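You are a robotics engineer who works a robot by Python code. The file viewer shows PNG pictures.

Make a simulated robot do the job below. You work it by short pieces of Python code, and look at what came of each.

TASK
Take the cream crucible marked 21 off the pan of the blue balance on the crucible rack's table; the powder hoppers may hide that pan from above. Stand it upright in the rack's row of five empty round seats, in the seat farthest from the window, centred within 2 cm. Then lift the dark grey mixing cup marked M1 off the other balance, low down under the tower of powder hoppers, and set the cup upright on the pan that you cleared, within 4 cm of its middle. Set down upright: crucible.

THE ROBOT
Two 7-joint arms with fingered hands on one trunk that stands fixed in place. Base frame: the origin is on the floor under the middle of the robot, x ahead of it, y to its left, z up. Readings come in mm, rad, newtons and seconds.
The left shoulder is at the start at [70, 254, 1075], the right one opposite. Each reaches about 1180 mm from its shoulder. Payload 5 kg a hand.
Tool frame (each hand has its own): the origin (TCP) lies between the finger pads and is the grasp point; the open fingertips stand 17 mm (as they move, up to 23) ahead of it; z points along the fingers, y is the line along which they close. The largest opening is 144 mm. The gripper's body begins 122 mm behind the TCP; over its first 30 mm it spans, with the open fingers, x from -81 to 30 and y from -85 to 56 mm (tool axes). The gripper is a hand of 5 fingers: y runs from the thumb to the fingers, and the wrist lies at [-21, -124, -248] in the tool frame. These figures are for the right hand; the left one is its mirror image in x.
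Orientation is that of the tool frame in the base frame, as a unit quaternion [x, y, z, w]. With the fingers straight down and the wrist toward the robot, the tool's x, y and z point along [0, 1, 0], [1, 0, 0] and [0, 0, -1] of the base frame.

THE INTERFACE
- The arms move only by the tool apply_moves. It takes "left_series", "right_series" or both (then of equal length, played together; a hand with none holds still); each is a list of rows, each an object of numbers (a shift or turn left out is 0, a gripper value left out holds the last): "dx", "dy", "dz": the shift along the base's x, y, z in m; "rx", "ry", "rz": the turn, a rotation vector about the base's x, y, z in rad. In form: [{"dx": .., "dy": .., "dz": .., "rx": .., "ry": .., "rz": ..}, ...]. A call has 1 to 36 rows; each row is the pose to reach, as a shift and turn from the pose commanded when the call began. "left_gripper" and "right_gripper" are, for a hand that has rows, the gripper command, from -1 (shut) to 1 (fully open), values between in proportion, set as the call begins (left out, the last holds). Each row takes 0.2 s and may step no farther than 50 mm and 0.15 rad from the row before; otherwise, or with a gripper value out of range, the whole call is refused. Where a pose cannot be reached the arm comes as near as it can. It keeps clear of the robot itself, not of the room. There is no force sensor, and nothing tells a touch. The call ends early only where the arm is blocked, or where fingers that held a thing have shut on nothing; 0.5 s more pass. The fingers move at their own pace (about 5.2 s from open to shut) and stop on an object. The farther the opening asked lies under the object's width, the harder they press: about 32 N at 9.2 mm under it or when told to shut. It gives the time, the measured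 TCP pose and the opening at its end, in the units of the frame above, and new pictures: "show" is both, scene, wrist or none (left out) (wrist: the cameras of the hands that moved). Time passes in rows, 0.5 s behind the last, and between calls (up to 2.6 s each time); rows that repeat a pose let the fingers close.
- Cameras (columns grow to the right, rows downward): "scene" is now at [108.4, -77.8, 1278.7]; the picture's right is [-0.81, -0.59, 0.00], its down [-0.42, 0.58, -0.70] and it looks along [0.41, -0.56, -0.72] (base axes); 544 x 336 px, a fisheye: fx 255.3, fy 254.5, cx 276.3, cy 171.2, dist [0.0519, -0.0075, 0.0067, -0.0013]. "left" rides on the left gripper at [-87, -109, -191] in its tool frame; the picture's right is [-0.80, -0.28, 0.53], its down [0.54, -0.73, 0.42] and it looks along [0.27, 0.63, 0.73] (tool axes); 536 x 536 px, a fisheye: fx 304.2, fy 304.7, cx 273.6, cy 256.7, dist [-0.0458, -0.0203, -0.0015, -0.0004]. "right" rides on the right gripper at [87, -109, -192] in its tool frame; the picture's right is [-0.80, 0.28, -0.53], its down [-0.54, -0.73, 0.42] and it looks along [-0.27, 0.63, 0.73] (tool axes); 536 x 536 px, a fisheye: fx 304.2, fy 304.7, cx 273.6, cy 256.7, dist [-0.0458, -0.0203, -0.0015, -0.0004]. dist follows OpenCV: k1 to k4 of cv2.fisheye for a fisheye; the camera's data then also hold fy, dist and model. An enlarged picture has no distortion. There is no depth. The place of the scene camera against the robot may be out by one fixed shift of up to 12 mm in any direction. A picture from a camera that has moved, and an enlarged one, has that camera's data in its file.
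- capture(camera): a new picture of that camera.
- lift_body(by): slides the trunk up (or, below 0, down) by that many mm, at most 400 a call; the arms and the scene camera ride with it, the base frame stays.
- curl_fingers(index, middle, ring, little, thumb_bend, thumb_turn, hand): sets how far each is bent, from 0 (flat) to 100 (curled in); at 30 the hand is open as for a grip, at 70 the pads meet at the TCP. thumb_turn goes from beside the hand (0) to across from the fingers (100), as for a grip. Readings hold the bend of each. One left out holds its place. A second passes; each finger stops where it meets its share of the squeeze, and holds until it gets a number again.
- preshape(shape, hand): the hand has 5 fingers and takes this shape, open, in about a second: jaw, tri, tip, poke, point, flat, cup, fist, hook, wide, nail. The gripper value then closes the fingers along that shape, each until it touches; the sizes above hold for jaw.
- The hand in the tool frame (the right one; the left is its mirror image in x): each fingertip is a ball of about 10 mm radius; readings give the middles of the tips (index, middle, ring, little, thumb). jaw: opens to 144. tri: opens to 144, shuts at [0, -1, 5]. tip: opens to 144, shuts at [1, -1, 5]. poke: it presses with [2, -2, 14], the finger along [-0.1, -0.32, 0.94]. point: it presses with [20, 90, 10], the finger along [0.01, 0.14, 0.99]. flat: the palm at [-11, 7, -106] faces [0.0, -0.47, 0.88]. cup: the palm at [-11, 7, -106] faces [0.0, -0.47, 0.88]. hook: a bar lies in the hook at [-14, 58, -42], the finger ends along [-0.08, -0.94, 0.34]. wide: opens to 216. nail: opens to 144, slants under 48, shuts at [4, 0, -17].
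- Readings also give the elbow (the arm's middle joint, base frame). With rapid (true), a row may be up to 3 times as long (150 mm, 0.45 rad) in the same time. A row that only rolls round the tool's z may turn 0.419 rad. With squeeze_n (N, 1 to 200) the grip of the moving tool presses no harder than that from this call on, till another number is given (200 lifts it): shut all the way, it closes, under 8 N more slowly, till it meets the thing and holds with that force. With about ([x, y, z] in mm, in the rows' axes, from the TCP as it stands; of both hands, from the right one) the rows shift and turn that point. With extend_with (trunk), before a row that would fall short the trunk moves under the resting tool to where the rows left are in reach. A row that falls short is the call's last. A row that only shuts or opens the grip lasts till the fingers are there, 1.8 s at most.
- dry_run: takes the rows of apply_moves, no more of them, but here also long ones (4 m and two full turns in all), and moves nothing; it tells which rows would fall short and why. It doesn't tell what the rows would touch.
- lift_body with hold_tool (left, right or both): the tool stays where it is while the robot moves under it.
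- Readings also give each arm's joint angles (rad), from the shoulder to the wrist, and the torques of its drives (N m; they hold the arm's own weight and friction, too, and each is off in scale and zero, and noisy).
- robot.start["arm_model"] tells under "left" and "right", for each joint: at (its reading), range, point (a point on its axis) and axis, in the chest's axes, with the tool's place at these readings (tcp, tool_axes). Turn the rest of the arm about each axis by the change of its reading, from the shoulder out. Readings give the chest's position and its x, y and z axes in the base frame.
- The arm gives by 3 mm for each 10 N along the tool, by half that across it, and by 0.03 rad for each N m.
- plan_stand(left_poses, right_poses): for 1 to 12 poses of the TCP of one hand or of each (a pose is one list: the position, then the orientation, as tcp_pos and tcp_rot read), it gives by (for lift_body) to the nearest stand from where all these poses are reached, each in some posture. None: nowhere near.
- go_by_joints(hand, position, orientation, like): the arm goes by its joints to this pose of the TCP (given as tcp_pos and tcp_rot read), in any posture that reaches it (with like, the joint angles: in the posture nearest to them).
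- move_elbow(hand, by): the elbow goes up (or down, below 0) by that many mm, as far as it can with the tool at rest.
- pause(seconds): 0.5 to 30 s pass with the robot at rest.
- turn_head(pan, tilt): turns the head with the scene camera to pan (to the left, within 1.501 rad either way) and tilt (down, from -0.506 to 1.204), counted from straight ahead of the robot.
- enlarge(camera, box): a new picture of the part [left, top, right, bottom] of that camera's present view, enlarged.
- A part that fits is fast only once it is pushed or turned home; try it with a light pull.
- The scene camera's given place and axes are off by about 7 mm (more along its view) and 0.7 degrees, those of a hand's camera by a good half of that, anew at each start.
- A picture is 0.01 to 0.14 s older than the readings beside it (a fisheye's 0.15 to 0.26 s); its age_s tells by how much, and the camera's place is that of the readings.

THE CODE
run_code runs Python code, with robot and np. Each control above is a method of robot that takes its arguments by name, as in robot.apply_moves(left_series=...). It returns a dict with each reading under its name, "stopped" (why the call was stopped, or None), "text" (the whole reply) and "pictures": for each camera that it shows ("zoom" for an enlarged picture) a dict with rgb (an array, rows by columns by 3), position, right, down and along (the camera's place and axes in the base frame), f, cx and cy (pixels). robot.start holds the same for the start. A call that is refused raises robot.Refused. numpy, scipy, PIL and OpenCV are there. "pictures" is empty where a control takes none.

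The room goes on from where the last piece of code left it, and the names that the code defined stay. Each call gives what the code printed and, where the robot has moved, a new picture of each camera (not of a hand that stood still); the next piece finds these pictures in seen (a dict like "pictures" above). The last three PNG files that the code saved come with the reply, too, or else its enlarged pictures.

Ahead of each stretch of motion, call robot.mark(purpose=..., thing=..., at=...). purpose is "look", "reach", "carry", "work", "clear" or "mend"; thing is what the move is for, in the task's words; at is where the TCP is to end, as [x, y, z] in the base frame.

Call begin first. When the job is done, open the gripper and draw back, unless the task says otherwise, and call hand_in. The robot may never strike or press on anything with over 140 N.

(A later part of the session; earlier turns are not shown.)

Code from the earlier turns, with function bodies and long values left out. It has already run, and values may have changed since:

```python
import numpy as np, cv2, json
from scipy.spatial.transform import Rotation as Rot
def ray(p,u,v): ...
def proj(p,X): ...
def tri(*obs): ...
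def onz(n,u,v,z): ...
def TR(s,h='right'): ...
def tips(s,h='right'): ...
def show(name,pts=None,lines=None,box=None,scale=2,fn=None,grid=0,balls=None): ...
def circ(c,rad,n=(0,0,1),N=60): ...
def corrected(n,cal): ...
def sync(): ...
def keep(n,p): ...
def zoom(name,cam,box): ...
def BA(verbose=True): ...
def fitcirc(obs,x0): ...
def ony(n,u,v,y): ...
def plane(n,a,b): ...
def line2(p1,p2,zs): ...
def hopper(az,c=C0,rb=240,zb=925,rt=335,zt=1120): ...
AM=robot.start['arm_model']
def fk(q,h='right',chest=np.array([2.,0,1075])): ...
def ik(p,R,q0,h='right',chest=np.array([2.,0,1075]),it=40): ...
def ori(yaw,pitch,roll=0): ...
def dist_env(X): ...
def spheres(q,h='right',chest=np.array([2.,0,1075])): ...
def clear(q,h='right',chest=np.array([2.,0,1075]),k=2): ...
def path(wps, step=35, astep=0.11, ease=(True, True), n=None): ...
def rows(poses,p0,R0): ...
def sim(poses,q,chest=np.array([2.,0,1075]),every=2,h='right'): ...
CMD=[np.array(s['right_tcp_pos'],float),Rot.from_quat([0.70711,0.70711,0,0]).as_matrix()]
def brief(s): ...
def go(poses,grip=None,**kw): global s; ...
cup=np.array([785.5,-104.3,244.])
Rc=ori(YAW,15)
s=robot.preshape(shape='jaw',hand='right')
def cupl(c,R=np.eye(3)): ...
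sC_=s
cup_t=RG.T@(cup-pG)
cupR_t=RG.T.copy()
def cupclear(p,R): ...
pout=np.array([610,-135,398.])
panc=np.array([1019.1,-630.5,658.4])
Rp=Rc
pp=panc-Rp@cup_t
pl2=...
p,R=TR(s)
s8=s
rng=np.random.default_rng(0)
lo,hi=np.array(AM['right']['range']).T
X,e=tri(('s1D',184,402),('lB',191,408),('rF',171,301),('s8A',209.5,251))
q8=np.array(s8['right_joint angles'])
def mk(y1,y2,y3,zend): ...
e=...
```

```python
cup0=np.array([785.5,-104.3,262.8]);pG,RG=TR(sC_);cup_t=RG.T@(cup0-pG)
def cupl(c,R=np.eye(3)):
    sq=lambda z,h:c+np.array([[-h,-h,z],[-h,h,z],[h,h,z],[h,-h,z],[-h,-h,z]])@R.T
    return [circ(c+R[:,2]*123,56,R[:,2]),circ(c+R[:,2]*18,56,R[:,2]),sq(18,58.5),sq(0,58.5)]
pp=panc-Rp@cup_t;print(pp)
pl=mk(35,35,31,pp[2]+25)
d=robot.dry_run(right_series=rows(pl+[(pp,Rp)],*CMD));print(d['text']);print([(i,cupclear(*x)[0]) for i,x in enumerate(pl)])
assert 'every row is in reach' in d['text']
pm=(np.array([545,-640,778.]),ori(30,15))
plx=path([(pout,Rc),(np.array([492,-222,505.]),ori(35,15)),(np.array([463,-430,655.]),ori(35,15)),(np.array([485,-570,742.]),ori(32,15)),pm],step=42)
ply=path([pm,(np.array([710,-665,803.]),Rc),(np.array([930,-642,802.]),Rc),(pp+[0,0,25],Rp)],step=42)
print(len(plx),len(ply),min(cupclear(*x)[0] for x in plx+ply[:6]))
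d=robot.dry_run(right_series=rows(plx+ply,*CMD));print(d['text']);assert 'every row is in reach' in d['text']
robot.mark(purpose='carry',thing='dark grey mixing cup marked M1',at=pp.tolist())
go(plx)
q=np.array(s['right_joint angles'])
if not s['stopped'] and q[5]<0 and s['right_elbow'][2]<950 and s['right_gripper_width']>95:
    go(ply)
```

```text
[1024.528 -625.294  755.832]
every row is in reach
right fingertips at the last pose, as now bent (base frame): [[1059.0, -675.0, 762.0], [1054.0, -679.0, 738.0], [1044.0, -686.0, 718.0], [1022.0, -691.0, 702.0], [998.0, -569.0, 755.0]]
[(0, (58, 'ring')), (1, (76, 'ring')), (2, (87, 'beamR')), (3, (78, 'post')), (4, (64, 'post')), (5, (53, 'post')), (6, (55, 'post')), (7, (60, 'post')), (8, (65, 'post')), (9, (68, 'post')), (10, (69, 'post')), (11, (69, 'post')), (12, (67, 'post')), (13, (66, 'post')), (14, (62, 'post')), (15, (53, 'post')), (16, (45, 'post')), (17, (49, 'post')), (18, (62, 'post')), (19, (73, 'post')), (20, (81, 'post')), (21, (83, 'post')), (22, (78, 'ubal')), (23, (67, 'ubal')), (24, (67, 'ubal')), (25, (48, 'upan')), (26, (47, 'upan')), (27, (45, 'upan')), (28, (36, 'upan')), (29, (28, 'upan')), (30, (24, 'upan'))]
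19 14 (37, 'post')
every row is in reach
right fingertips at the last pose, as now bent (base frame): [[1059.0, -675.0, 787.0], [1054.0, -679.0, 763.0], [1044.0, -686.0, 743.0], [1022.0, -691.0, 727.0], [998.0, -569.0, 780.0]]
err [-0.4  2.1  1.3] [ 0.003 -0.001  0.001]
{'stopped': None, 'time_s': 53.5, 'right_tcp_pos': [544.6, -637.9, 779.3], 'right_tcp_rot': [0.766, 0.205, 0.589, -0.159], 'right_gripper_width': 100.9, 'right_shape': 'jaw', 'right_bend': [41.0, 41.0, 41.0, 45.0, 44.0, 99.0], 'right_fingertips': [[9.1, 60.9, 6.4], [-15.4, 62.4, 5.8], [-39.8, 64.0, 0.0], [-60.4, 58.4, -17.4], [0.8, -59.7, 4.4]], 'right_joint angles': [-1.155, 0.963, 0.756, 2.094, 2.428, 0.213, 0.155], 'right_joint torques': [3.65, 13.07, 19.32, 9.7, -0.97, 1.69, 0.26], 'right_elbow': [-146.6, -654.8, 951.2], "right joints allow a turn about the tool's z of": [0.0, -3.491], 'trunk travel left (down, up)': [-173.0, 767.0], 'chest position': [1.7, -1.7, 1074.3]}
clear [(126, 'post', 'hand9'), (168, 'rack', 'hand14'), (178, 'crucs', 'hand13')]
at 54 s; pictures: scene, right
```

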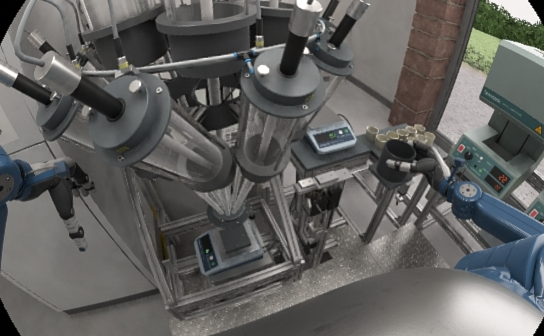

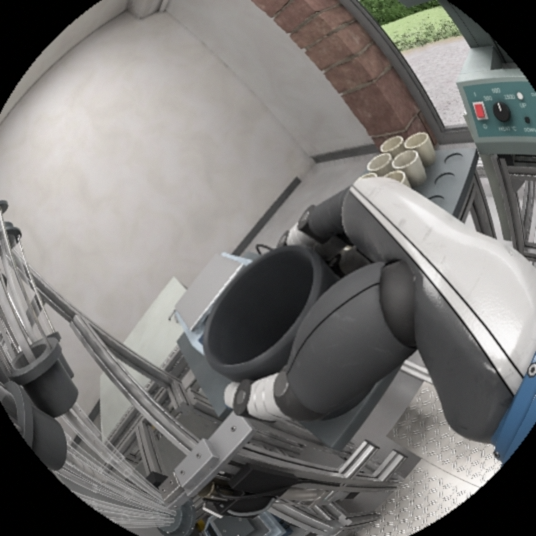

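```python
q9=np.array(s['right_joint angles']);q9[0]=max(q9[0],lo[0])
for yend in [28,15,8,0]:
    Re=ori(yend,15);pe=panc-Re@cup_t
    pl=path([pm,(np.array([710,-690,803.]),ori(0.3*30+0.7*yend,15)),(np.array([930,-660,802.]),Re),(pe+[0,0,25],Re)],step=42)
    print('yaw',yend);sim(pl+[(pe,Re)],q9,every=3)
qe,e=ik(pp+[0,0,40],Rp,[0.7,0.5,0.1,1.07,0.63,-0.5,1.1]);print(qe,e)
for t in np.linspace(0,1,11):
    q=q9+(qe-q9)*t;pts,ax,p,R=fk(q);print(round(t,1),p.round(),'tilt',np.degrees(np.arccos((R@cupR_t)[2,2])).round(),pts[3].round(),clear(q,k=1),cupclear(p,R)[0])
```

```text
yaw 28
0 [ 558. -646.  781.] [-1.14  1.    0.75  2.06  2.44  0.22  0.16] 0.0 [-130. -660.  955.] [(118, 'post', 'hand9'), (161, 'rack', 'hand14')]
3 [ 662. -685.  800.] [-1.01  1.25  0.65  1.87  2.52  0.27  0.24] 0.0 [ -23. -704.  984.] [(118, 'crucs', 'hand14'), (128, 'post', 'hand9')]
6 [ 787. -685.  803.] [-0.9   1.77  0.25  1.65  2.31  0.54  0.91] 0.0 [ 169. -710. 1111.] [(115, 'ubal', 'hand14'), (119, 'crucs', 'hand14')]
9 [ 910. -664.  802.] [-1.15  2.19  0.22  1.38  2.42  0.66  1.27] 0.0 [ 338. -628. 1159.] [(85, 'upan', 'hand14'), (99, 'ubal', 'hand14')]
12 [1013. -630.  784.] [-1.15  2.34  0.25  1.18  2.43  0.57  1.34] 0.378 [ 387. -582. 1181.] [(115, 'hop265', 'cam'), (134, 'mot227', 'upper')]
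14 [1025. -625.  756.] [-1.15  2.35  0.25  1.16  2.43  0.59  1.32] 0.533 [ 389. -579. 1182.] [(110, 'hop265', 'cam'), (130, 'mot227', 'upper')]
yaw 15
0 [ 558. -646.  781.] [-1.15  1.01  0.75  2.07  2.45  0.25  0.16] 0.001 [-129. -661.  958.] [(117, 'post', 'hand9'), (162, 'rack', 'hand14')]
3 [ 662. -685.  800.] [-1.1   1.3   0.68  1.94  2.63  0.5   0.21] 0.0 [ -11. -710. 1004.] [(121, 'crucs', 'hand14'), (126, 'post', 'hand9')]
6 [ 787. -685.  803.] [-1.07  1.74  0.47  1.74  2.7   0.72  0.54] 0.0 [ 167. -711. 1094.] [(120, 'crucs', 'hand14'), (121, 'ubal', 'hand13')]
9 [ 911. -664.  802.] [-1.15  2.21  0.28  1.48  2.86  0.8   0.92] 0.037 [ 346. -622. 1163.] [(90, 'upan', 'hand14'), (99, 'ubal', 'hand14')]
12 [1014. -631.  784.] [-1.15  2.57 -0.03  1.3   2.86  0.64  1.39] 0.187 [ 442. -508. 1204.] [(40, 'mot227', 'upper'), (60, 'hop227', 'fore')]
14 [1026. -627.  756.] [-1.15  2.57 -0.03  1.31  2.86  0.61  1.38] 0.265 [ 442. -508. 1204.] [(40, 'mot227', 'upper'), (59, 'hop227', 'fore')]
yaw 8
0 [ 558. -646.  781.] [-1.15  1.01  0.74  2.07  2.47  0.26  0.15] 0.0 [-129. -661.  958.] [(116, 'post', 'hand9'), (162, 'rack', 'hand14')]
3 [ 662. -685.  800.] [-1.1   1.31  0.66  1.98  2.68  0.61  0.18] 0.0 [  -5. -711. 1007.] [(123, 'crucs', 'hand14'), (125, 'post', 'hand9')]
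6 [ 787. -685.  803.] [-1.09  1.78  0.48  1.78  2.82  0.87  0.49] 0.0 [ 184. -707. 1100.] [(121, 'crucs', 'hand14'), (123, 'ubal', 'hand13')]
9 [ 911. -664.  802.] [-1.15  2.03  0.57  1.5   2.86  0.85  0.66] 0.137 [ 287. -664. 1141.] [(112, 'hop265', 'cam'), (154, 'mot265', 'cam')]
12 [1015. -632.  784.] [-1.15  2.57 -0.05  1.3   2.86  0.63  1.43] 0.263 [ 441. -509. 1204.] [(41, 'mot227', 'upper'), (62, 'hop227', 'fore')]
14 [1026. -627.  756.] [-1.15  2.57 -0.04  1.31  2.86  0.61  1.42] 0.326 [ 442. -509. 1204.] [(41, 'mot227', 'upper'), (61, 'hop227', 'fore')]
yaw 0
0 [ 558. -646.  781.] [-1.15  1.01  0.74  2.08  2.49  0.28  0.13] 0.0 [-129. -661.  958.] [(116, 'post', 'hand9'), (162, 'rack', 'hand14')]
3 [ 662. -685.  800.] [-1.08  1.34  0.62  2.01  2.73  0.74  0.16] 0.0 [   5. -713. 1009.] [(124, 'post', 'hand9'), (125, 'crucs', 'hand14')]
6 [ 787. -685.  803.] [-1.15  1.83  0.5   1.8   2.86  1.02  0.53] 0.085 [ 205. -701. 1103.] [(119, 'crucs', 'hand14'), (126, 'post', 'fore')]
9 [ 911. -664.  802.] [-1.15  2.03  0.49  1.57  2.86  0.86  0.67] 0.267 [ 285. -665. 1138.] [(125, 'hop265', 'cam'), (145, 'upan', 'hand14')]
12 [1015. -633.  784.] [-1.15  2.37  0.22  1.26  2.86  0.72  1.11] 0.462 [ 395. -573. 1184.] [(115, 'hop265', 'cam'), (121, 'mot227', 'upper')]
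14 [1026. -628.  756.] [-1.15  2.38  0.22  1.24  2.86  0.71  1.11] 0.568 [ 399. -569. 1186.] [(111, 'hop265', 'cam'), (115, 'mot227', 'upper')]
[ 0.658  0.506  0.096  1.057  0.676 -0.46   1.074] 5.541041712833684e-05
0.0 [ 544. -637.  783.] tilt 1.0 [-146. -651.  951.] [(126, 'post', 'hand9')] (47, 'post')
0.1 [ 564. -675.  788.] tilt 5.0 [-135. -638.  903.] [(126, 'post', 'hand9')] (90, 'post')
0.2 [ 587. -705.  784.] tilt 8.0 [-113. -624.  854.] [(127, 'post', 'hand9')] (92, 'crucs')
0.3 [ 616. -726.  772.] tilt 10.0 [ -79. -610.  809.] [(106, 'crucs', 'hand14')] (67, 'crucs')
0.4 [ 654. -738.  756.] tilt 10.0 [ -35. -594.  771.] [(75, 'crucs', 'hand14')] (42, 'crucs')
0.5 [ 702. -741.  740.] tilt 10.0 [  19. -578.  741.] [(54, 'crucs', 'hand14')] (21, 'crucs')
0.6 [ 759. -733.  729.] tilt 9.0 [  80. -560.  721.] [(40, 'crucs', 'hand14')] (7, 'ubal')
0.7 [ 823. -716.  725.] tilt 7.0 [ 146. -542.  714.] [(37, 'crucs', 'hand14')] (0, 'ubal')
0.8 [ 891. -690.  734.] tilt 5.0 [ 215. -523.  720.] [(49, 'upan', 'hand13')] (0, 'ubal')
0.9 [ 959. -659.  757.] tilt 3.0 [ 283. -503.  741.] [(40, 'upan', 'hand14')] (0, 'upan')
1.0 [1025. -625.  796.] tilt 0.0 [ 347. -483.  775.] [(71, 'upan', 'hand14')] (39, 'upan')
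at 54 s; pictures: none, as the robot has not moved
```

```python
res=[]
for x,y,z in [(720,-690,830),(780,-680,830),(850,-670,835),(900,-660,835)]:
  for yw in [28,36,44]:
    for seed in ([-0.2,0.8,0.4,1.8,0.8,-0.5,1.4],[0,0.6,0.4,1.8,0.9,-0.6,1.0],[-0.2,0.95,0.3,1.8,0.7,-0.4,1.8]):
        qe,e=ik(np.array([x,y,z],float),ori(yw,15),seed)
        T=[fk(q9+(qe-q9)*t) for t in np.linspace(0,1,13)]
        tilt=max(np.degrees(np.arccos(min(1,(R@cupR_t)[2,2]))) for _,_,p,R in T)
        print((x,y,z),yw,qe.round(2),'el',T[-1][0][3].round(),'tilt',round(tilt),'minz',round(min(t[2][2] for t in T)),min(cupclear(p,R)[0] for _,_,p,R in T[1:]))
print()
for yw in [38,45,52]:
  for pt_ in [15,20,25]:
    for zz in [805,840]:
        Re=ori(34,15);pe=panc-Re@cup_t
        pl=path([pm,(np.array([640,-680,zz]),ori(yw,pt_)),(np.array([850,-665,zz]),ori((yw+34)/2,(pt_+15)/2)),(pe+[0,0,25],Re)],step=21,astep=0.05)
        q=q9;Q=[q]
        for x in pl: q,e=ik(*x,q);Q.append(q)
        print(yw,pt_,zz,q.round(2),round(e,3),fk(q)[0][3].round(),np.abs(np.diff(Q,axis=0)).max().round(2))
```

```text
(720, -690, 830) 28 [-0.21  0.81  0.49  1.8   0.83 -0.52  1.44] el [  36. -603.  765.] tilt 7 minz 783 (45, 'post')
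(720, -690, 830) 28 [-0.05  0.61  0.59  1.8   0.88 -0.71  1.15] el [  80. -536.  702.] tilt 10 minz 783 (51, 'post')
(720, -690, 830) 28 [-0.34  0.97  0.43  1.8   0.67 -0.38  1.77] el [  17. -647.  827.] tilt 6 minz 783 (39, 'post')
(720, -690, 830) 36 [-0.36  1.04  0.43  1.71  1.27 -0.29  1.23] el [  21. -665.  856.] tilt 6 minz 783 (45, 'post')
(720, -690, 830) 36 [-0.12  0.75  0.55  1.71  1.22 -0.63  0.97] el [  62. -585.  745.] tilt 8 minz 783 (51, 'post')
(720, -690, 830) 36 [-0.55  1.22  0.41  1.71  0.98 -0.1   1.69] el [  21. -697.  933.] tilt 5 minz 783 (41, 'post')
(720, -690, 830) 44 [-0.3   1.06  0.41  1.6   1.85 -0.39  0.63] el [  37. -667.  858.] tilt 4 minz 783 (48, 'post')
(720, -690, 830) 44 [-0.12  0.84  0.51  1.6   1.56 -0.65  0.69] el [  65. -614.  775.] tilt 7 minz 783 (52, 'post')
(720, -690, 830) 44 [-1.03  1.46  0.64  1.6   0.8   0.22  2.07] el [  59. -720. 1036.] tilt 4 minz 783 (55, 'post')
(780, -680, 830) 28 [-0.02  0.8   0.35  1.7   0.76 -0.54  1.45] el [  97. -597.  758.] tilt 7 minz 783 (46, 'post')
(780, -680, 830) 28 [ 0.1   0.59  0.49  1.7   0.8  -0.71  1.16] el [ 139. -529.  702.] tilt 10 minz 783 (54, 'post')
(780, -680, 830) 28 [-0.1   0.97  0.25  1.7   0.63 -0.41  1.77] el [  78. -643.  815.] tilt 6 minz 783 (31, 'post')
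(780, -680, 830) 36 [-0.1   1.03  0.23  1.61  1.18 -0.33  1.27] el [  81. -659.  841.] tilt 6 minz 783 (42, 'post')
(780, -680, 830) 36 [ 0.06  0.74  0.43  1.61  1.14 -0.64  0.98] el [ 121. -580.  743.] tilt 9 minz 783 (53, 'post')
(780, -680, 830) 36 [-0.17  1.22  0.09  1.61  0.94 -0.15  1.7 ] el [  78. -694.  915.] tilt 6 minz 783 (25, 'post')
(780, -680, 830) 44 [-0.05  1.09  0.17  1.5   1.81 -0.36  0.67] el [  94. -670.  863.] tilt 5 minz 783 (45, 'post')
(780, -680, 830) 44 [ 0.06  0.85  0.36  1.5   1.5  -0.63  0.71] el [ 120. -614.  780.] tilt 7 minz 783 (53, 'post')
(780, -680, 830) 44 [ 0.22  1.48 -0.56  1.5   0.76  0.18  2.12] el [ 112. -717. 1022.] tilt 10 minz 768 (0, 'post')
(850, -670, 835) 28 [ 0.19  0.79  0.2   1.57  0.7  -0.54  1.45] el [ 166. -589.  763.] tilt 8 minz 783 (49, 'post')
(850, -670, 835) 28 [ 0.27  0.58  0.38  1.57  0.73 -0.69  1.15] el [ 205. -521.  715.] tilt 11 minz 783 (58, 'post')
(850, -670, 835) 28 [ 0.16  0.95  0.04  1.57  0.6  -0.43  1.76] el [ 148. -635.  815.] tilt 7 minz 783 (24, 'post')
(850, -670, 835) 36 [ 0.19  1.    0.01  1.47  1.13 -0.36  1.26] el [ 152. -647.  834.] tilt 7 minz 783 (42, 'post')
(850, -670, 835) 36 [ 0.25  0.72  0.29  1.47  1.07 -0.63  0.97] el [ 190. -570.  751.] tilt 9 minz 783 (57, 'post')
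(850, -670, 835) 36 [ 0.24  1.19 -0.27  1.47  0.96 -0.18  1.66] el [ 147. -684.  908.] tilt 8 minz 776 (10, 'post')
(850, -670, 835) 44 [ 0.26  1.07 -0.1   1.36  1.77 -0.37  0.68] el [ 163. -662.  865.] tilt 6 minz 774 (44, 'post')
(850, -670, 835) 44 [ 0.28  0.83  0.2   1.36  1.45 -0.63  0.71] el [ 190. -603.  788.] tilt 8 minz 783 (57, 'post')
(850, -670, 835) 44 [ 0.98  1.37 -1.29  1.36  0.65  0.17  2.26] el [ 178. -705. 1015.] tilt 15 minz 747 (0, 'post')
(900, -660, 835) 28 [ 0.34  0.76  0.1   1.46  0.67 -0.53  1.44] el [ 215. -577.  769.] tilt 8 minz 783 (52, 'post')
(900, -660, 835) 28 [ 0.39  0.56  0.31  1.46  0.69 -0.66  1.14] el [ 249. -512.  728.] tilt 11 minz 783 (62, 'post')
(900, -660, 835) 28 [ 0.34  0.91 -0.09  1.46  0.58 -0.43  1.74] el [ 198. -621.  815.] tilt 7 minz 775 (30, 'post')
(900, -660, 835) 36 [ 0.37  0.95 -0.12  1.36  1.12 -0.37  1.22] el [ 204. -631.  832.] tilt 8 minz 778 (48, 'post')
(900, -660, 835) 36 [ 0.39  0.69  0.21  1.36  1.04 -0.62  0.95] el [ 237. -558.  761.] tilt 9 minz 783 (61, 'post')
(900, -660, 835) 36 [ 0.48  1.13 -0.46  1.36  1.02 -0.19  1.58] el [ 197. -669.  901.] tilt 9 minz 761 (9, 'post')
(900, -660, 835) 44 [ 0.46  1.   -0.23  1.24  1.72 -0.4   0.67] el [ 215. -643.  859.] tilt 7 minz 761 (34, 'ubal')
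(900, -660, 835) 44 [ 0.44  0.79  0.1   1.24  1.42 -0.62  0.67] el [ 240. -589.  796.] tilt 8 minz 783 (57, 'upan')
(900, -660, 835) 44 [ 1.29  1.27 -1.65  1.24  0.82  0.2   2.16] el [ 233. -690. 1027.] tilt 18 minz 717 (0, 'post')

38 15 805 [ 1.    0.94 -1.13  0.95  2.73  0.04  0.01] 0.0 [ 332. -612.  925.] 0.19
38 15 840 [ 0.99  0.94 -1.12  0.95  2.81  0.04 -0.08] 0.0 [ 332. -611.  924.] 0.29
38 20 805 [ 0.99  0.94 -1.12  0.95  2.83  0.04 -0.1 ] 0.0 [ 332. -611.  923.] 0.24
38 20 840 [ 0.99  0.94 -1.12  0.95  2.76  0.04 -0.02] 0.001 [ 332. -612.  924.] 0.54
38 25 805 [-1.15  2.51 -0.05  1.09  2.31  0.7   1.73] 0.501 [ 428. -530. 1198.] 0.61
38 25 840 [-1.15  2.52 -0.08  1.08  2.33  0.71  1.74] 0.524 [ 430. -527. 1199.] 0.37
45 15 805 [ 1.01  0.94 -1.16  0.95  2.5   0.04  0.26] 0.0 [ 333. -613.  929.] 0.16
45 15 840 [ 1.01  0.94 -1.15  0.95  2.58  0.04  0.18] 0.0 [ 333. -612.  927.] 0.21
45 20 805 [ 1.01  0.94 -1.15  0.95  2.58  0.04  0.17] 0.0 [ 333. -612.  927.] 0.21
45 20 840 [ 1.08  0.96 -1.29  0.95  2.1   0.08  0.74] 0.0 [ 337. -616.  944.] 0.94
45 25 805 [ 1.02  0.94 -1.17  0.95  2.49  0.04  0.28] 0.001 [ 333. -613.  929.] 0.65
45 25 840 [ 1.03  0.95 -1.21  0.95  2.31  0.05  0.48] 0.0 [ 334. -614.  934.] 0.93
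52 15 805 [ 1.03  0.95 -1.2   0.95  2.33  0.05  0.45] 0.0 [ 334. -614.  933.] 0.12
52 15 840 [ 1.03  0.95 -1.19  0.95  2.37  0.05  0.41] 0.0 [ 334. -613.  932.] 0.16
52 20 805 [ 1.03  0.95 -1.19  0.95  2.38  0.05  0.4 ] 0.0 [ 334. -613.  932.] 0.15
52 20 840 [ 1.02  0.94 -1.18  0.95  2.42  0.05  0.35] 0.001 [ 333. -613.  931.] 0.25
52 25 805 [ 1.01  0.94 -1.16  0.95  2.52  0.04  0.24] 0.0 [ 333. -613.  929.] 0.3
52 25 840 [ 1.05  0.95 -1.24  0.95  2.22  0.06  0.59] 0.001 [ 335. -615.  938.] 0.57
at 54 s; pictures: none, as the robot has not moved
```

```python
pj=np.array([790,-678,825.]);qe,e=ik(pj,Rc,[0.0,0.78,0.35,1.68,0.76,-0.55,1.42]);print(qe,e)
T=[fk(q9+(qe-q9)*t) for t in np.linspace(0,1,13)];mc=min(cupclear(p,R)[0] for _,_,p,R in T);print(mc);assert mc[0]>35
robot.mark(purpose='carry',thing='dark grey mixing cup marked M1',at=pp.tolist())
s=robot.go_by_joints(hand='right',position=pj.tolist(),orientation=Rot.from_matrix(Rc).as_quat().tolist(),like=qe.tolist());brief(s)
if not s['stopped'] and np.linalg.norm(TR(s)[0]-pj)<6 and s['right_gripper_width']>95:
    CMD[:]=[pj,Rc]
    go(path([(pj,Rc),(np.array([940,-642,808.]),Rc),(pp+[0,0,22],Rp)],step=38))
```

```text
[ 0.016  0.776  0.341  1.682  0.757 -0.543  1.42 ] 0.00033885752823403797
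(47, 'post')
Traceback (most recent call last):
  File "code37", line 5, in <module>
    s=robot.go_by_joints(hand='right',position=pj.tolist(),orientation=Rot.from_matrix(Rc).as_quat().tolist(),like=qe.tolist());brief(s)
Refused: it found no way there; nothing moved
at 54 s; pictures: scene
```

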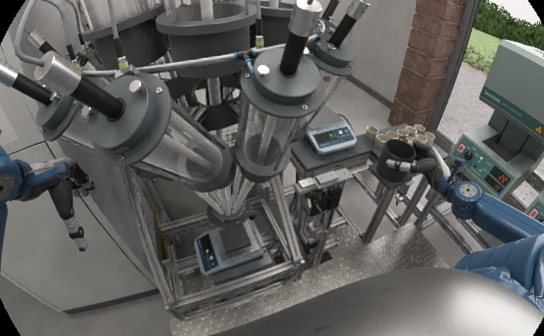

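```python
Rp=ori(36,15);pp=panc-Rp@cup_t
ply=path([pm,(np.array([640,-682,803.]),ori(50,15)),(np.array([850,-665,803.]),ori(45,15)),(pp+[0,0,22],Rp)],step=36,astep=0.09)
sim(ply+[(pp,Rp)],q9,every=1);print([cupclear(*x)[0] for x in ply])
print(CMD[0]);print(robot.dry_run(right_series=rows(ply+[(pp,Rp)],*CMD))['text'])
```

```text
0 [ 550. -644.  780.] [-1.13  0.97  0.75  2.05  2.42  0.15  0.16] 0.0 [-140. -653.  947.] [(123, 'post', 'hand9'), (163, 'rack', 'hand14')]
1 [ 559. -651.  784.] [-1.07  0.97  0.76  2.    2.4   0.04  0.17] 0.0 [-131. -654.  936.] [(126, 'post', 'hand9'), (161, 'crucs', 'hand14')]
2 [ 575. -661.  790.] [-0.97  0.98  0.75  1.9   2.39 -0.13  0.17] 0.0 [-113. -656.  919.] [(131, 'post', 'hand9'), (147, 'crucs', 'hand14')]
3 [ 594. -672.  796.] [-0.85  1.01  0.71  1.8   2.4  -0.28  0.14] 0.0 [ -85. -661.  905.] [(135, 'crucs', 'hand14'), (136, 'post', 'hand9')]
4 [ 623. -681.  802.] [-0.71  1.06  0.63  1.68  2.43 -0.4   0.1 ] 0.0 [ -46. -672.  899.] [(125, 'crucs', 'hand14'), (141, 'post', 'hand9')]
5 [ 657. -682.  803.] [-0.6   1.12  0.52  1.62  2.46 -0.4   0.09] 0.0 [ -12. -681.  902.] [(123, 'crucs', 'hand14'), (139, 'post', 'hand9')]
6 [ 692. -680.  803.] [-0.47  1.16  0.39  1.57  2.48 -0.36  0.08] 0.0 [  20. -688.  907.] [(124, 'crucs', 'hand14'), (138, 'post', 'hand9')]
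7 [ 726. -678.  803.] [-0.32  1.2   0.23  1.52  2.5  -0.33  0.08] 0.0 [  51. -692.  910.] [(123, 'ubal', 'hand13'), (124, 'crucs', 'hand14')]
8 [ 760. -675.  803.] [-0.14  1.22  0.05  1.47  2.5  -0.29  0.1 ] 0.0 [  82. -693.  913.] [(109, 'ubal', 'hand14'), (125, 'crucs', 'hand14')]
9 [ 794. -671.  803.] [ 0.05  1.22 -0.14  1.42  2.47 -0.26  0.13] 0.0 [ 113. -691.  913.] [(101, 'ubal', 'hand14'), (120, 'upan', 'hand13')]
10 [ 828. -668.  803.] [ 0.24  1.21 -0.32  1.36  2.43 -0.24  0.18] 0.0 [ 145. -686.  912.] [(100, 'ubal', 'hand14'), (103, 'upan', 'hand13')]
11 [ 862. -663.  803.] [ 0.41  1.18 -0.47  1.3   2.37 -0.21  0.24] 0.0 [ 176. -679.  910.] [(91, 'upan', 'hand14'), (99, 'ubal', 'hand14')]
12 [ 895. -658.  801.] [ 0.55  1.14 -0.61  1.23  2.31 -0.19  0.3 ] 0.0 [ 208. -669.  909.] [(80, 'upan', 'hand14'), (96, 'ubal', 'hand14')]
13 [ 928. -651.  796.] [ 0.68  1.09 -0.72  1.16  2.26 -0.16  0.35] 0.0 [ 239. -657.  908.] [(74, 'upan', 'hand14'), (91, 'ubal', 'hand14')]
14 [ 961. -643.  791.] [ 0.78  1.04 -0.83  1.09  2.22 -0.12  0.4 ] 0.0 [ 270. -643.  908.] [(67, 'upan', 'hand14'), (85, 'ubal', 'hand14')]
15 [ 993. -634.  784.] [ 0.87  0.98 -0.93  1.01  2.19 -0.08  0.44] 0.0 [ 302. -625.  909.] [(59, 'upan', 'hand14'), (78, 'ubal', 'hand14')]
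16 [1014. -628.  780.] [ 0.92  0.93 -0.98  0.95  2.19 -0.06  0.46] 0.0 [ 323. -612.  910.] [(55, 'upan', 'hand14'), (74, 'ubal', 'hand14')]
17 [1024. -625.  778.] [ 0.95  0.91 -1.    0.92  2.18 -0.05  0.47] 0.0 [ 333. -605.  910.] [(53, 'upan', 'hand14'), (72, 'ubal', 'hand14')]
18 [1024. -625.  756.] [ 0.87  0.86 -0.85  0.87  2.15 -0.09  0.38] 0.0 [ 334. -590.  884.] [(31, 'upan', 'hand14'), (50, 'ubal', 'hand14')]
[(52, 'post'), (57, 'post'), (64, 'post'), (72, 'post'), (80, 'post'), (84, 'post'), (96, 'post'), (75, 'ubal'), (65, 'ubal'), (65, 'ubal'), (55, 'upan'), (46, 'upan'), (44, 'upan'), (40, 'upan'), (34, 'upan'), (28, 'upan'), (23, 'upan'), (21, 'upan')]
[ 545. -640.  778.]
every row is in reach
right fingertips at the last pose, as now bent (base frame): [[1065.0, -668.0, 764.0], [1061.0, -674.0, 739.0], [1052.0, -681.0, 719.0], [1031.0, -690.0, 702.0], [991.0, -572.0, 756.0]]
at 54 s; pictures: scene
```

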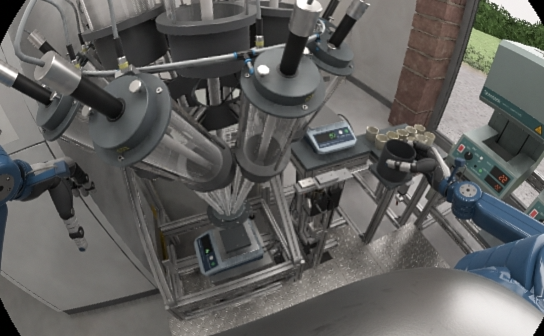

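```python
Rp=ori(43,15);pp=panc-Rp@cup_t
ply=path([pm,(np.array([640,-682,803.]),ori(48,15)),(np.array([850,-665,803.]),ori(46,15)),(pp+[0,0,22],Rp)],step=38,astep=0.09)
qq=sim(ply+[(pp,Rp)],q9,every=4)
d=robot.dry_run(right_series=rows(ply+[(pp,Rp)],*CMD));assert 'every row is in reach' in d['text'] and fk(qq)[0][3][2]<960
robot.mark(purpose='carry',thing='dark grey mixing cup marked M1',at=pp.tolist())
go(ply)
p,R=TR(s);keep('r10',robot.capture(camera='right')['pictures']['right']);zoom('s10A','scene',[295,85,375,165])
panU=np.array([[929.4,-541,658.4],[930.7,-720,658.4],[1108,-720.3,658.4],[1108.5,-541,658.4]],float)
show('r10',lines=cupl(p+R@cup_t,R@cupR_t),pts=panU,grid=50);show('s10A',lines=cupl(p+R@cup_t,R@cupR_t),pts=panU,grid=50)
```

```text
0 [ 550. -644.  780.] [-1.13  0.97  0.75  2.05  2.42  0.15  0.16] 0.0 [-139. -653.  947.] [(123, 'post', 'hand9'), (163, 'rack', 'hand14')]
4 [ 637. -682.  803.] [-0.7   1.09  0.6   1.68  2.44 -0.36  0.11] 0.0 [ -36. -677.  904.] [(123, 'crucs', 'hand14'), (139, 'post', 'hand9')]
8 [ 781. -673.  803.] [-0.03  1.22 -0.07  1.44  2.49 -0.26  0.12] 0.0 [ 101. -692.  914.] [(103, 'ubal', 'hand14'), (126, 'crucs', 'hand14')]
12 [ 923. -652.  797.] [ 0.64  1.06 -0.61  1.12  2.28 -0.27  0.26] 0.0 [ 240. -651.  895.] [(74, 'upan', 'hand14'), (92, 'ubal', 'hand14')]
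16 [1023. -624.  778.] [ 0.87  0.81 -0.67  0.77  2.2  -0.33  0.17] 0.0 [ 348. -577.  881.] [(53, 'upan', 'hand14'), (72, 'ubal', 'hand14')]
17 [1023. -624.  756.] [ 0.85  0.77 -0.6   0.72  2.22 -0.35  0.08] 0.0 [ 353. -564.  869.] [(31, 'upan', 'hand14'), (50, 'ubal', 'hand14')]
err [-0.295  3.166 -1.432] [0.007 0.    0.004]
{'stopped': None, 'time_s': 57.7, 'right_tcp_pos': [1022.7, -620.9, 776.4], 'right_tcp_rot': [0.737, 0.29, 0.567, -0.227], 'right_gripper_width': 101.0, 'right_shape': 'jaw', 'right_bend': [41.0, 41.0, 41.0, 45.0, 44.0, 99.0], 'right_fingertips': [[9.1, 60.9, 6.4], [-14.2, 63.1, 6.3], [-39.8, 64.0, 0.0], [-59.8, 58.5, -17.5], [0.8, -59.7, 4.4]], 'right_joint angles': [0.794, 0.747, -0.393, 0.817, 1.834, -0.407, 0.335], 'right_joint torques': [48.54, 21.9, 12.19, 17.22, 2.01, 2.46, 0.28], 'right_elbow': [343.9, -559.6, 851.8], "right joints allow a turn about the tool's z of": [0.0, 0.0], 'trunk travel left (down, up)': [-173.0, 767.0], 'chest position': [4.9, -1.5, 1074.2]}
clear [(59, 'upan', 'hand14'), (78, 'ubal', 'hand14'), (135, 'post', 'fore')]
at 58 s; pictures: scene, right, v_r10.png, v_s10A.png
```

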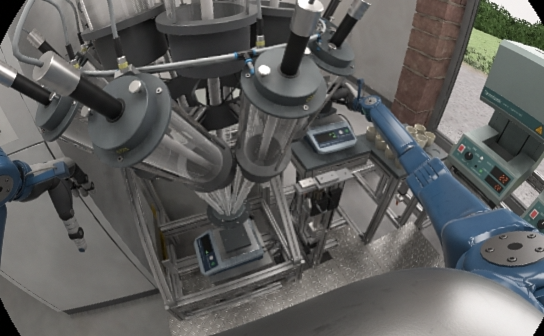

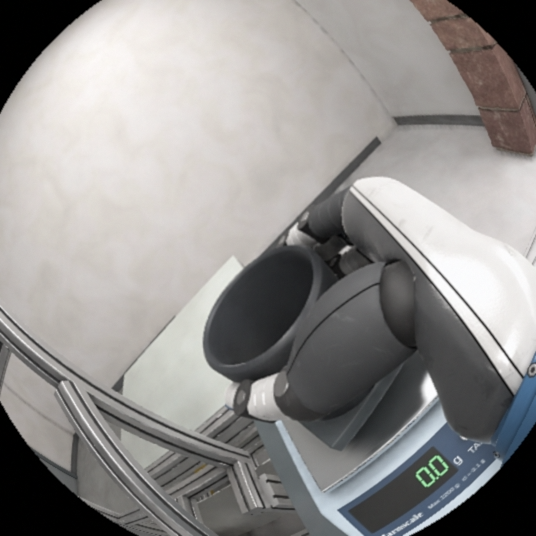

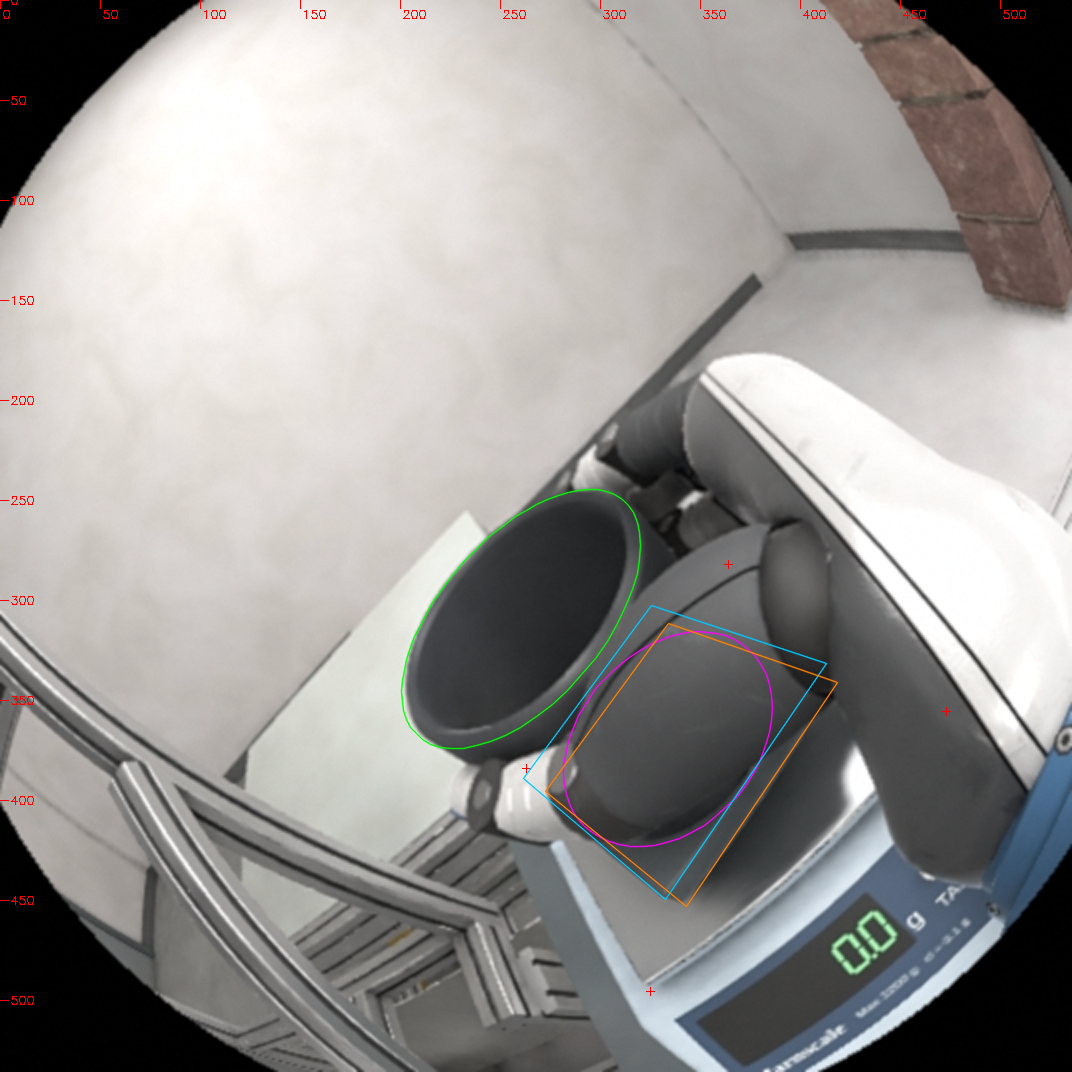

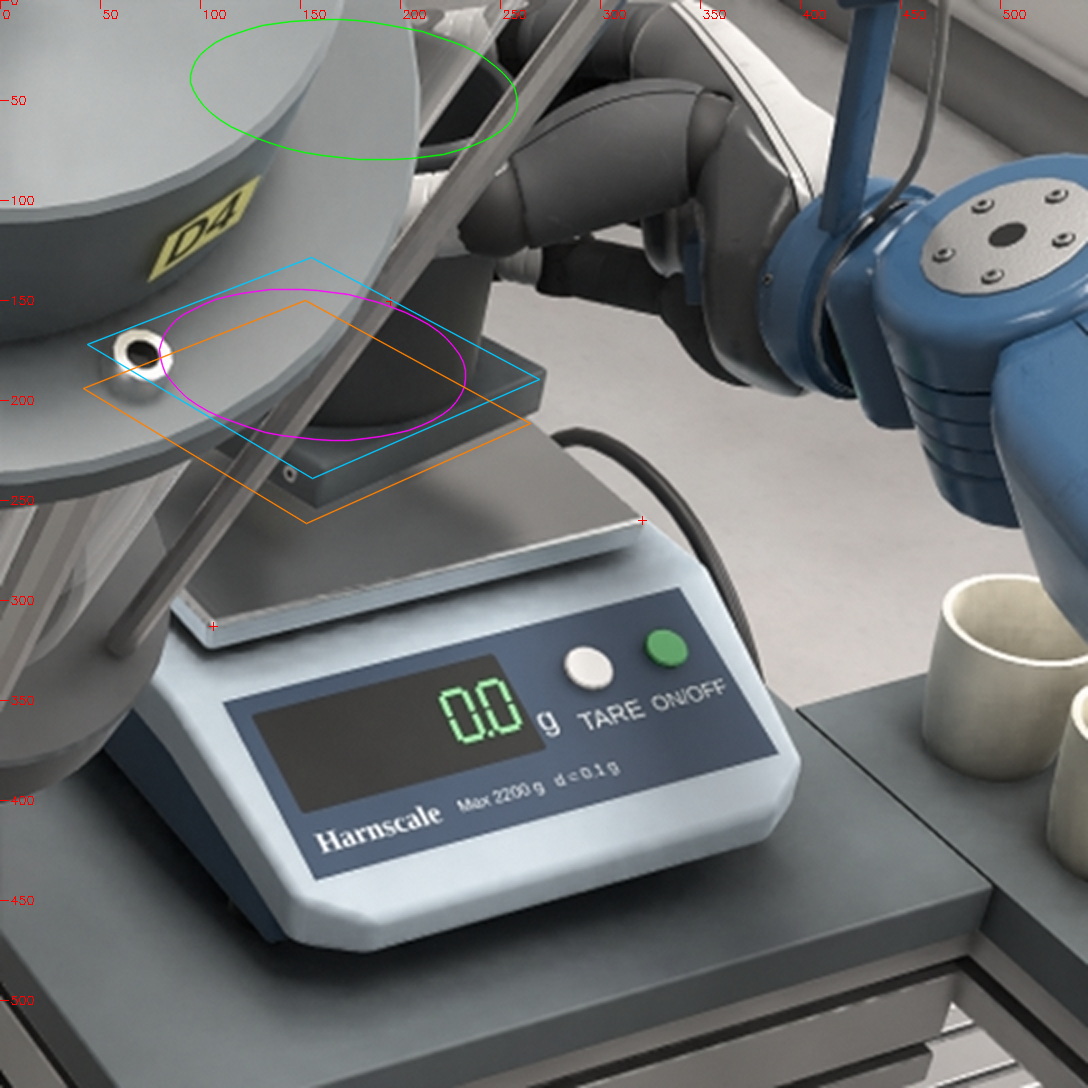

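```python
print(tri(('s10A',157,254),('r10',340,450)),tri(('s10A',107,312),('r10',323,492)))
go(path([tuple(CMD),(pp+[-1,-1,-0.5],Rp)],step=7))
```

```text
(array([ 947.147, -587.289,  685.632]), [1.0, 1.0]) (array([ 932.475, -542.047,  658.247]), [1.5, 1.5])
err [-1.895  0.766 -0.132] [ 0.005  0.002 -0.   ]
{'stopped': None, 'time_s': 60.1, 'right_tcp_pos': [1020.1, -624.3, 755.2], 'right_tcp_rot': [0.738, 0.289, 0.566, -0.225], 'right_gripper_width': 101.0, 'right_shape': 'jaw', 'right_bend': [41.0, 41.0, 41.0, 45.0, 44.0, 99.0], 'right_fingertips': [[9.1, 60.9, 6.4], [-14.2, 63.1, 6.3], [-39.8, 64.0, 0.0], [-60.0, 59.0, -17.7], [0.6, -60.2, 5.3]], 'right_joint angles': [0.782, 0.716, -0.342, 0.775, 1.861, -0.421, 0.25], 'right_joint torques': [47.6, 22.25, 10.62, 17.94, 2.01, 2.14, 0.24], 'right_elbow': [347.9, -551.1, 841.1], "right joints allow a turn about the tool's z of": [0.0, 0.0], 'trunk travel left (down, up)': [-173.0, 767.0], 'chest position': [4.9, -1.5, 1074.2]}
clear [(39, 'upan', 'hand14'), (58, 'ubal', 'hand14'), (121, 'post', 'fore')]
at 60 s; pictures: scene, right
```

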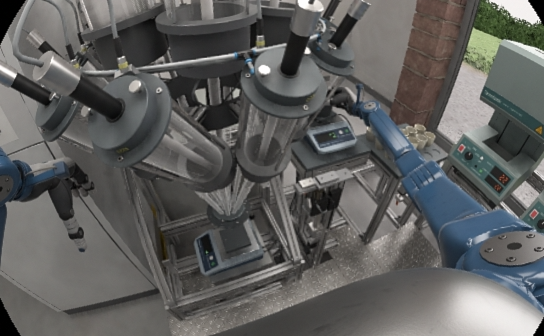

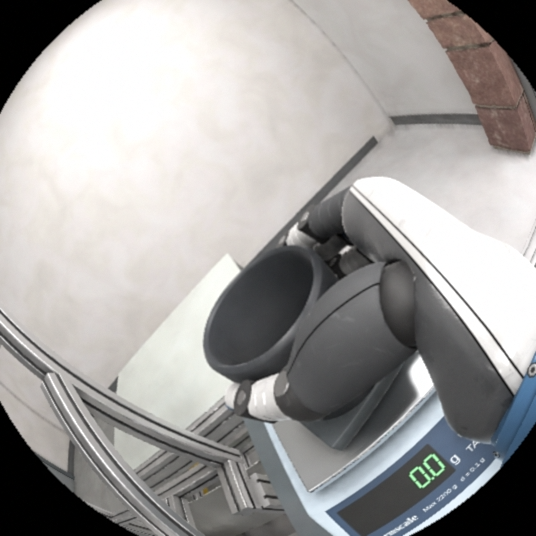

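```python
zoom('s11A','scene',[305,100,360,155]);zoom('r11A','right',[290,380,450,520])
show('s11A',grid=50);show('r11A',grid=50)
```

```text
at 60 s; pictures: v_s11A.png, v_r11A.png
```

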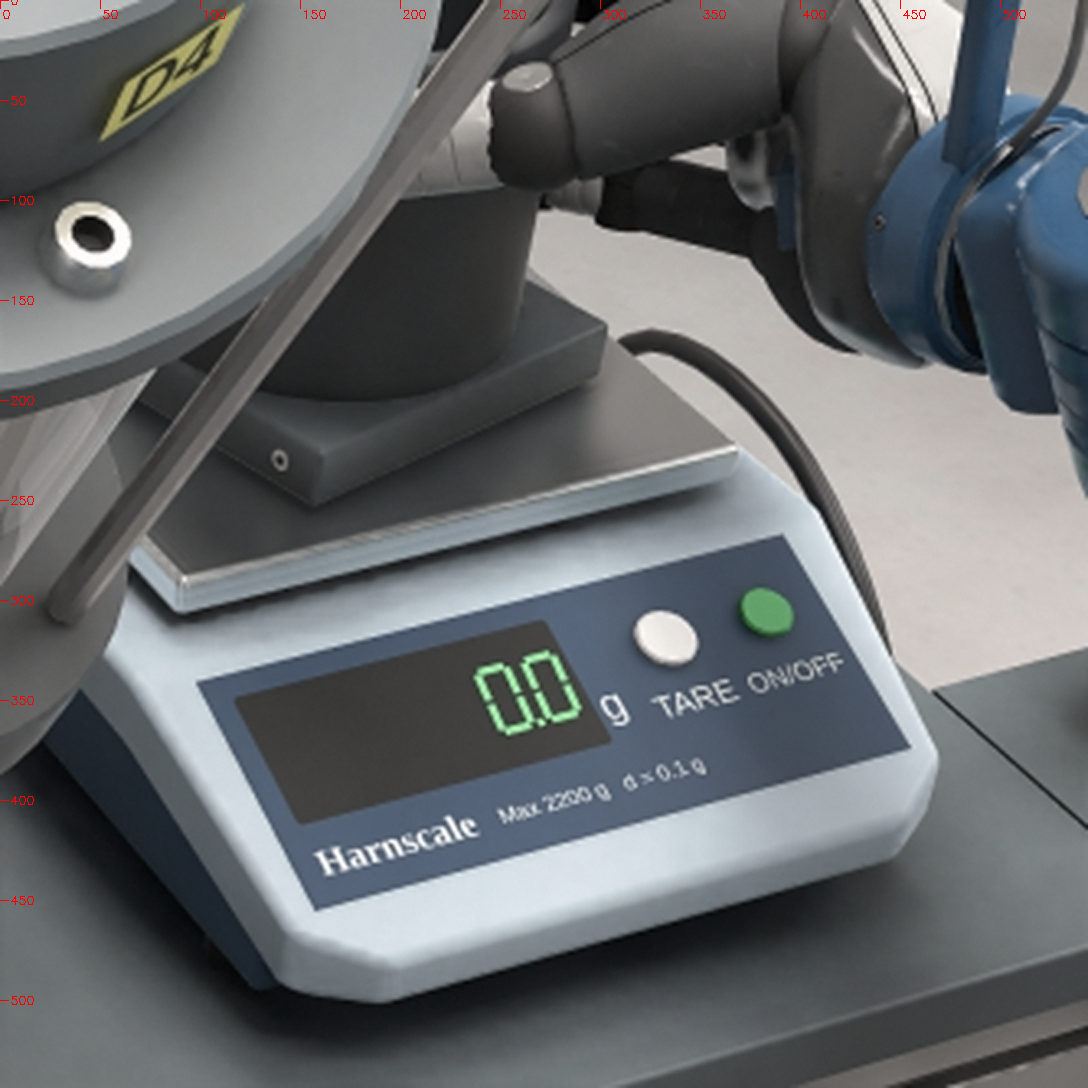

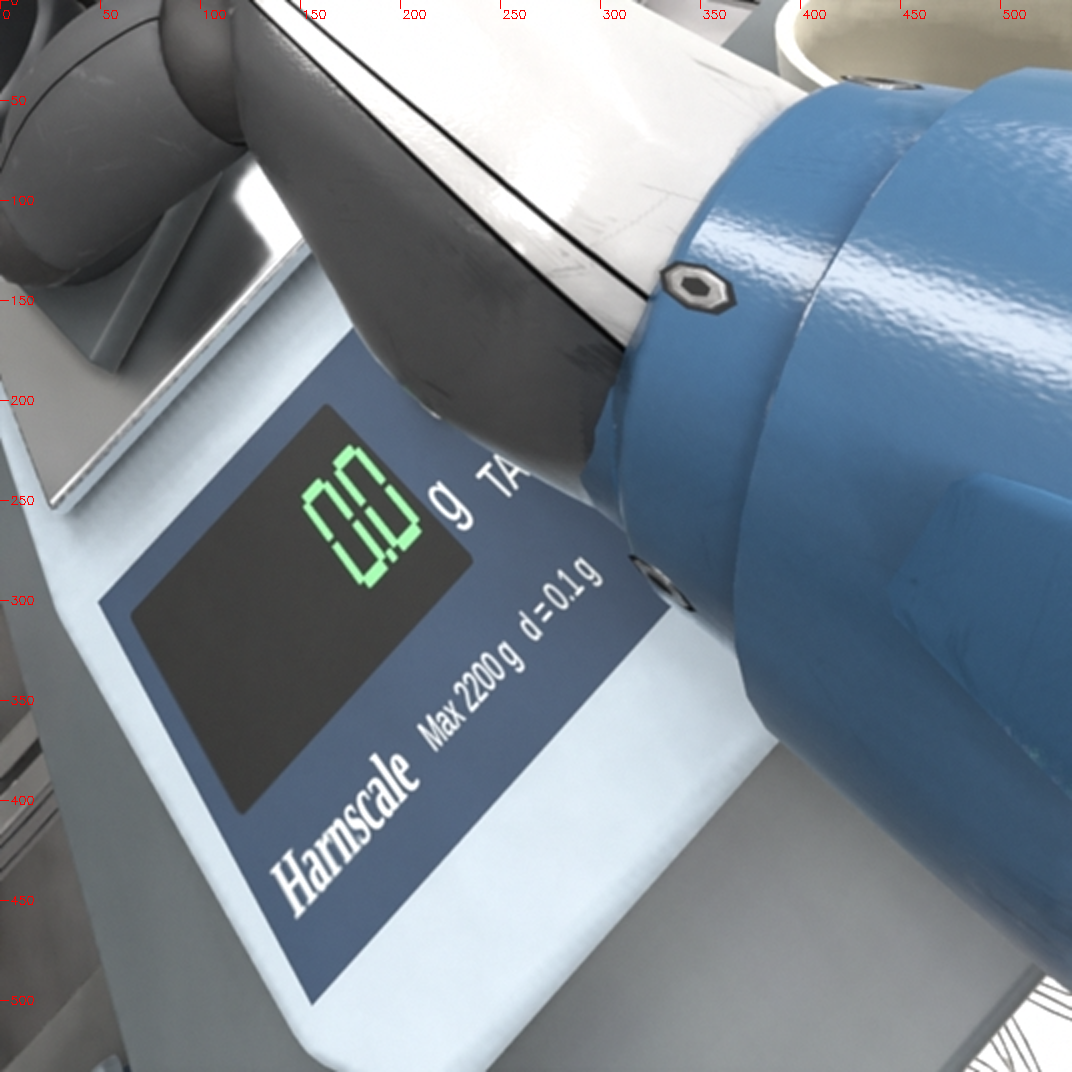

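```python
a=tri(('s11A',157,252),('r11A',58,186));b=tri(('s11A',91,290),('r11A',26,251));print(a,b)
gap=a[0][2]-b[0][2];print(gap)
dz=float(np.clip(gap-1.0,1.5,4))
go([(CMD[0]+[0,0,-dz*0.6],Rp),(CMD[0]+[0,0,-dz],Rp)])
```

```text
(array([ 943.639, -589.437,  663.648]), [0.3, 0.3]) (array([ 931.297, -541.353,  658.941]), [0.2, 0.2])
4.706692535399952
err [-0.895  2.566  1.775] [0.005 0.002 0.002]
{'stopped': None, 'time_s': 60.8, 'right_tcp_pos': [1021.1, -622.5, 753.4], 'right_tcp_rot': [0.738, 0.29, 0.566, -0.226], 'right_gripper_width': 101.0, 'right_shape': 'jaw', 'right_bend': [41.0, 41.0, 41.0, 45.0, 44.0, 99.0], 'right_fingertips': [[9.1, 60.9, 6.4], [-14.2, 63.1, 6.3], [-38.1, 64.5, -0.3], [-60.0, 59.0, -17.7], [0.6, -60.2, 5.3]], 'right_joint angles': [0.78, 0.709, -0.335, 0.768, 1.864, -0.422, 0.234], 'right_joint torques': [45.86, 21.8, 10.52, 17.27, 1.9, 2.09, 0.25], 'right_elbow': [349.6, -549.8, 840.2], "right joints allow a turn about the tool's z of": [0.0, 0.0], 'trunk travel left (down, up)': [-173.0, 767.0], 'chest position': [4.7, -1.4, 1074.3]}
clear [(35, 'upan', 'hand14'), (54, 'ubal', 'hand14'), (117, 'post', 'fore')]
at 61 s; pictures: scene, right
```

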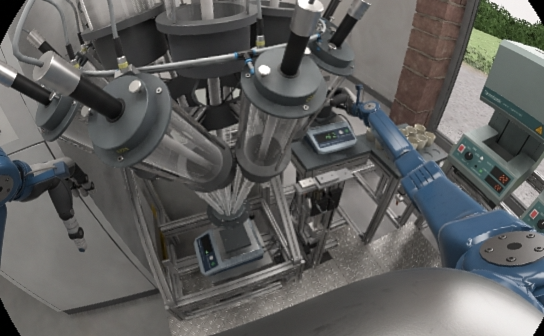

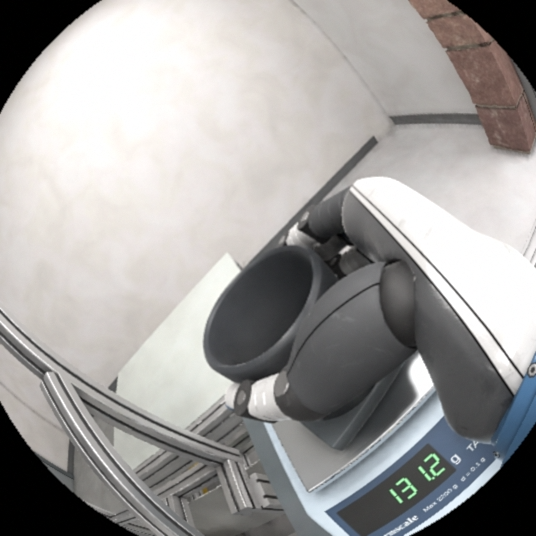

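```python
f2=np.array([np.cos(np.radians(43)),np.sin(np.radians(43)),0]);pend=np.array([850,-745,815.])
plr=path([tuple(CMD),(CMD[0]-f2*55+[0,0,10],Rp),(CMD[0]-f2*110+[0,0,28],Rp),(pend,Rp)],step=28)
sim(plr,np.array(s['right_joint angles']),every=3)
d=robot.dry_run(right_series=rows(plr,*CMD));assert 'every row is in reach' in d['text']
robot.mark(purpose='clear',thing='dark grey mixing cup marked M1',at=pend.tolist())
go([tuple(CMD)],grip=1)
ft=np.array(s['right_fingertips'])
if s['right_gripper_width']>130 and ft[:4,1].min()>72 and ft[4,1]<-76: go(plr)
```

```text
0 [1015. -632.  753.] [ 0.78  0.7  -0.31  0.73  1.88 -0.45  0.19] 0.0 [ 351. -547.  842.] [(28, 'upan', 'hand14'), (47, 'ubal', 'hand14')]
3 [ 962. -682.  770.] [ 0.67  0.82 -0.27  0.86  1.92 -0.48  0.24] 0.0 [ 301. -588.  842.] [(63, 'upan', 'hand14'), (73, 'ubal', 'hand14')]
6 [ 898. -726.  797.] [ 0.51  0.95 -0.2   1.01  1.98 -0.49  0.31] 0.0 [ 236. -631.  852.] [(111, 'crucs', 'hand14'), (111, 'upan', 'hand13')]
9 [ 850. -745.  815.] [ 0.35  1.04 -0.11  1.13  2.04 -0.47  0.34] 0.0 [ 185. -656.  864.] [(124, 'crucs', 'hand14'), (139, 'upan', 'hand13')]
err [-1.395  2.466  1.575] [ 0.005  0.002 -0.   ]
{'stopped': None, 'time_s': 62.4, 'right_tcp_pos': [1020.6, -622.6, 753.2], 'right_tcp_rot': [0.738, 0.289, 0.566, -0.225], 'right_gripper_width': 136.8, 'right_shape': 'jaw', 'right_bend': [30.0, 30.0, 30.0, 33.0, 33.0, 97.0], 'right_fingertips': [[9.1, 79.8, 5.8], [-16.3, 80.4, 6.5], [-38.8, 83.1, 0.3], [-59.7, 76.6, -25.0], [0.1, -82.7, 2.9]], 'right_joint angles': [0.78, 0.709, -0.335, 0.766, 1.864, -0.422, 0.234], 'right_joint torques': [41.88, 21.17, 8.01, 15.55, 1.16, 1.62, 0.03], 'right_elbow': [350.0, -550.2, 840.2], "right joints allow a turn about the tool's z of": [0.0, 0.0], 'trunk travel left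 (down, up)': [-173.0, 767.0], 'chest position': [3.9, -2.0, 1075.1]}
clear [(35, 'upan', 'hand14'), (54, 'ubal', 'hand14'), (118, 'post', 'fore')]
err [-1.1  0.2 -0.2] [ 0.004  0.003 -0.001]
{'stopped': None, 'time_s': 65.4, 'right_tcp_pos': [848.9, -744.8, 814.8], 'right_tcp_rot': [0.739, 0.289, 0.566, -0.225], 'right_gripper_width': 136.7, 'right_shape': 'jaw', 'right_bend': [30.0, 30.0, 30.0, 33.0, 33.0, 97.0], 'right_fingertips': [[9.1, 79.8, 5.8], [-15.7, 82.5, 5.6], [-38.8, 83.1, 0.3], [-59.8, 75.6, -25.6], [-0.8, -82.9, 3.0]], 'right_joint angles': [0.33, 1.07, -0.12, 1.161, 2.066, -0.45, 0.351], 'right_joint torques': [27.85, 36.45, 15.81, 10.79, 1.31, 2.02, -0.06], 'right_elbow': [176.4, -661.8, 869.1], "right joints allow a turn about the tool's z of": [1.745, -1.047], 'trunk travel left (down, up)': [-173.0, 767.0], 'chest position': [3.9, -0.7, 1074.2]}
clear [(130, 'crucs', 'hand14'), (143, 'upan', 'hand13'), (150, 'ubal', 'hand14')]
at 65 s; pictures: scene, right
```

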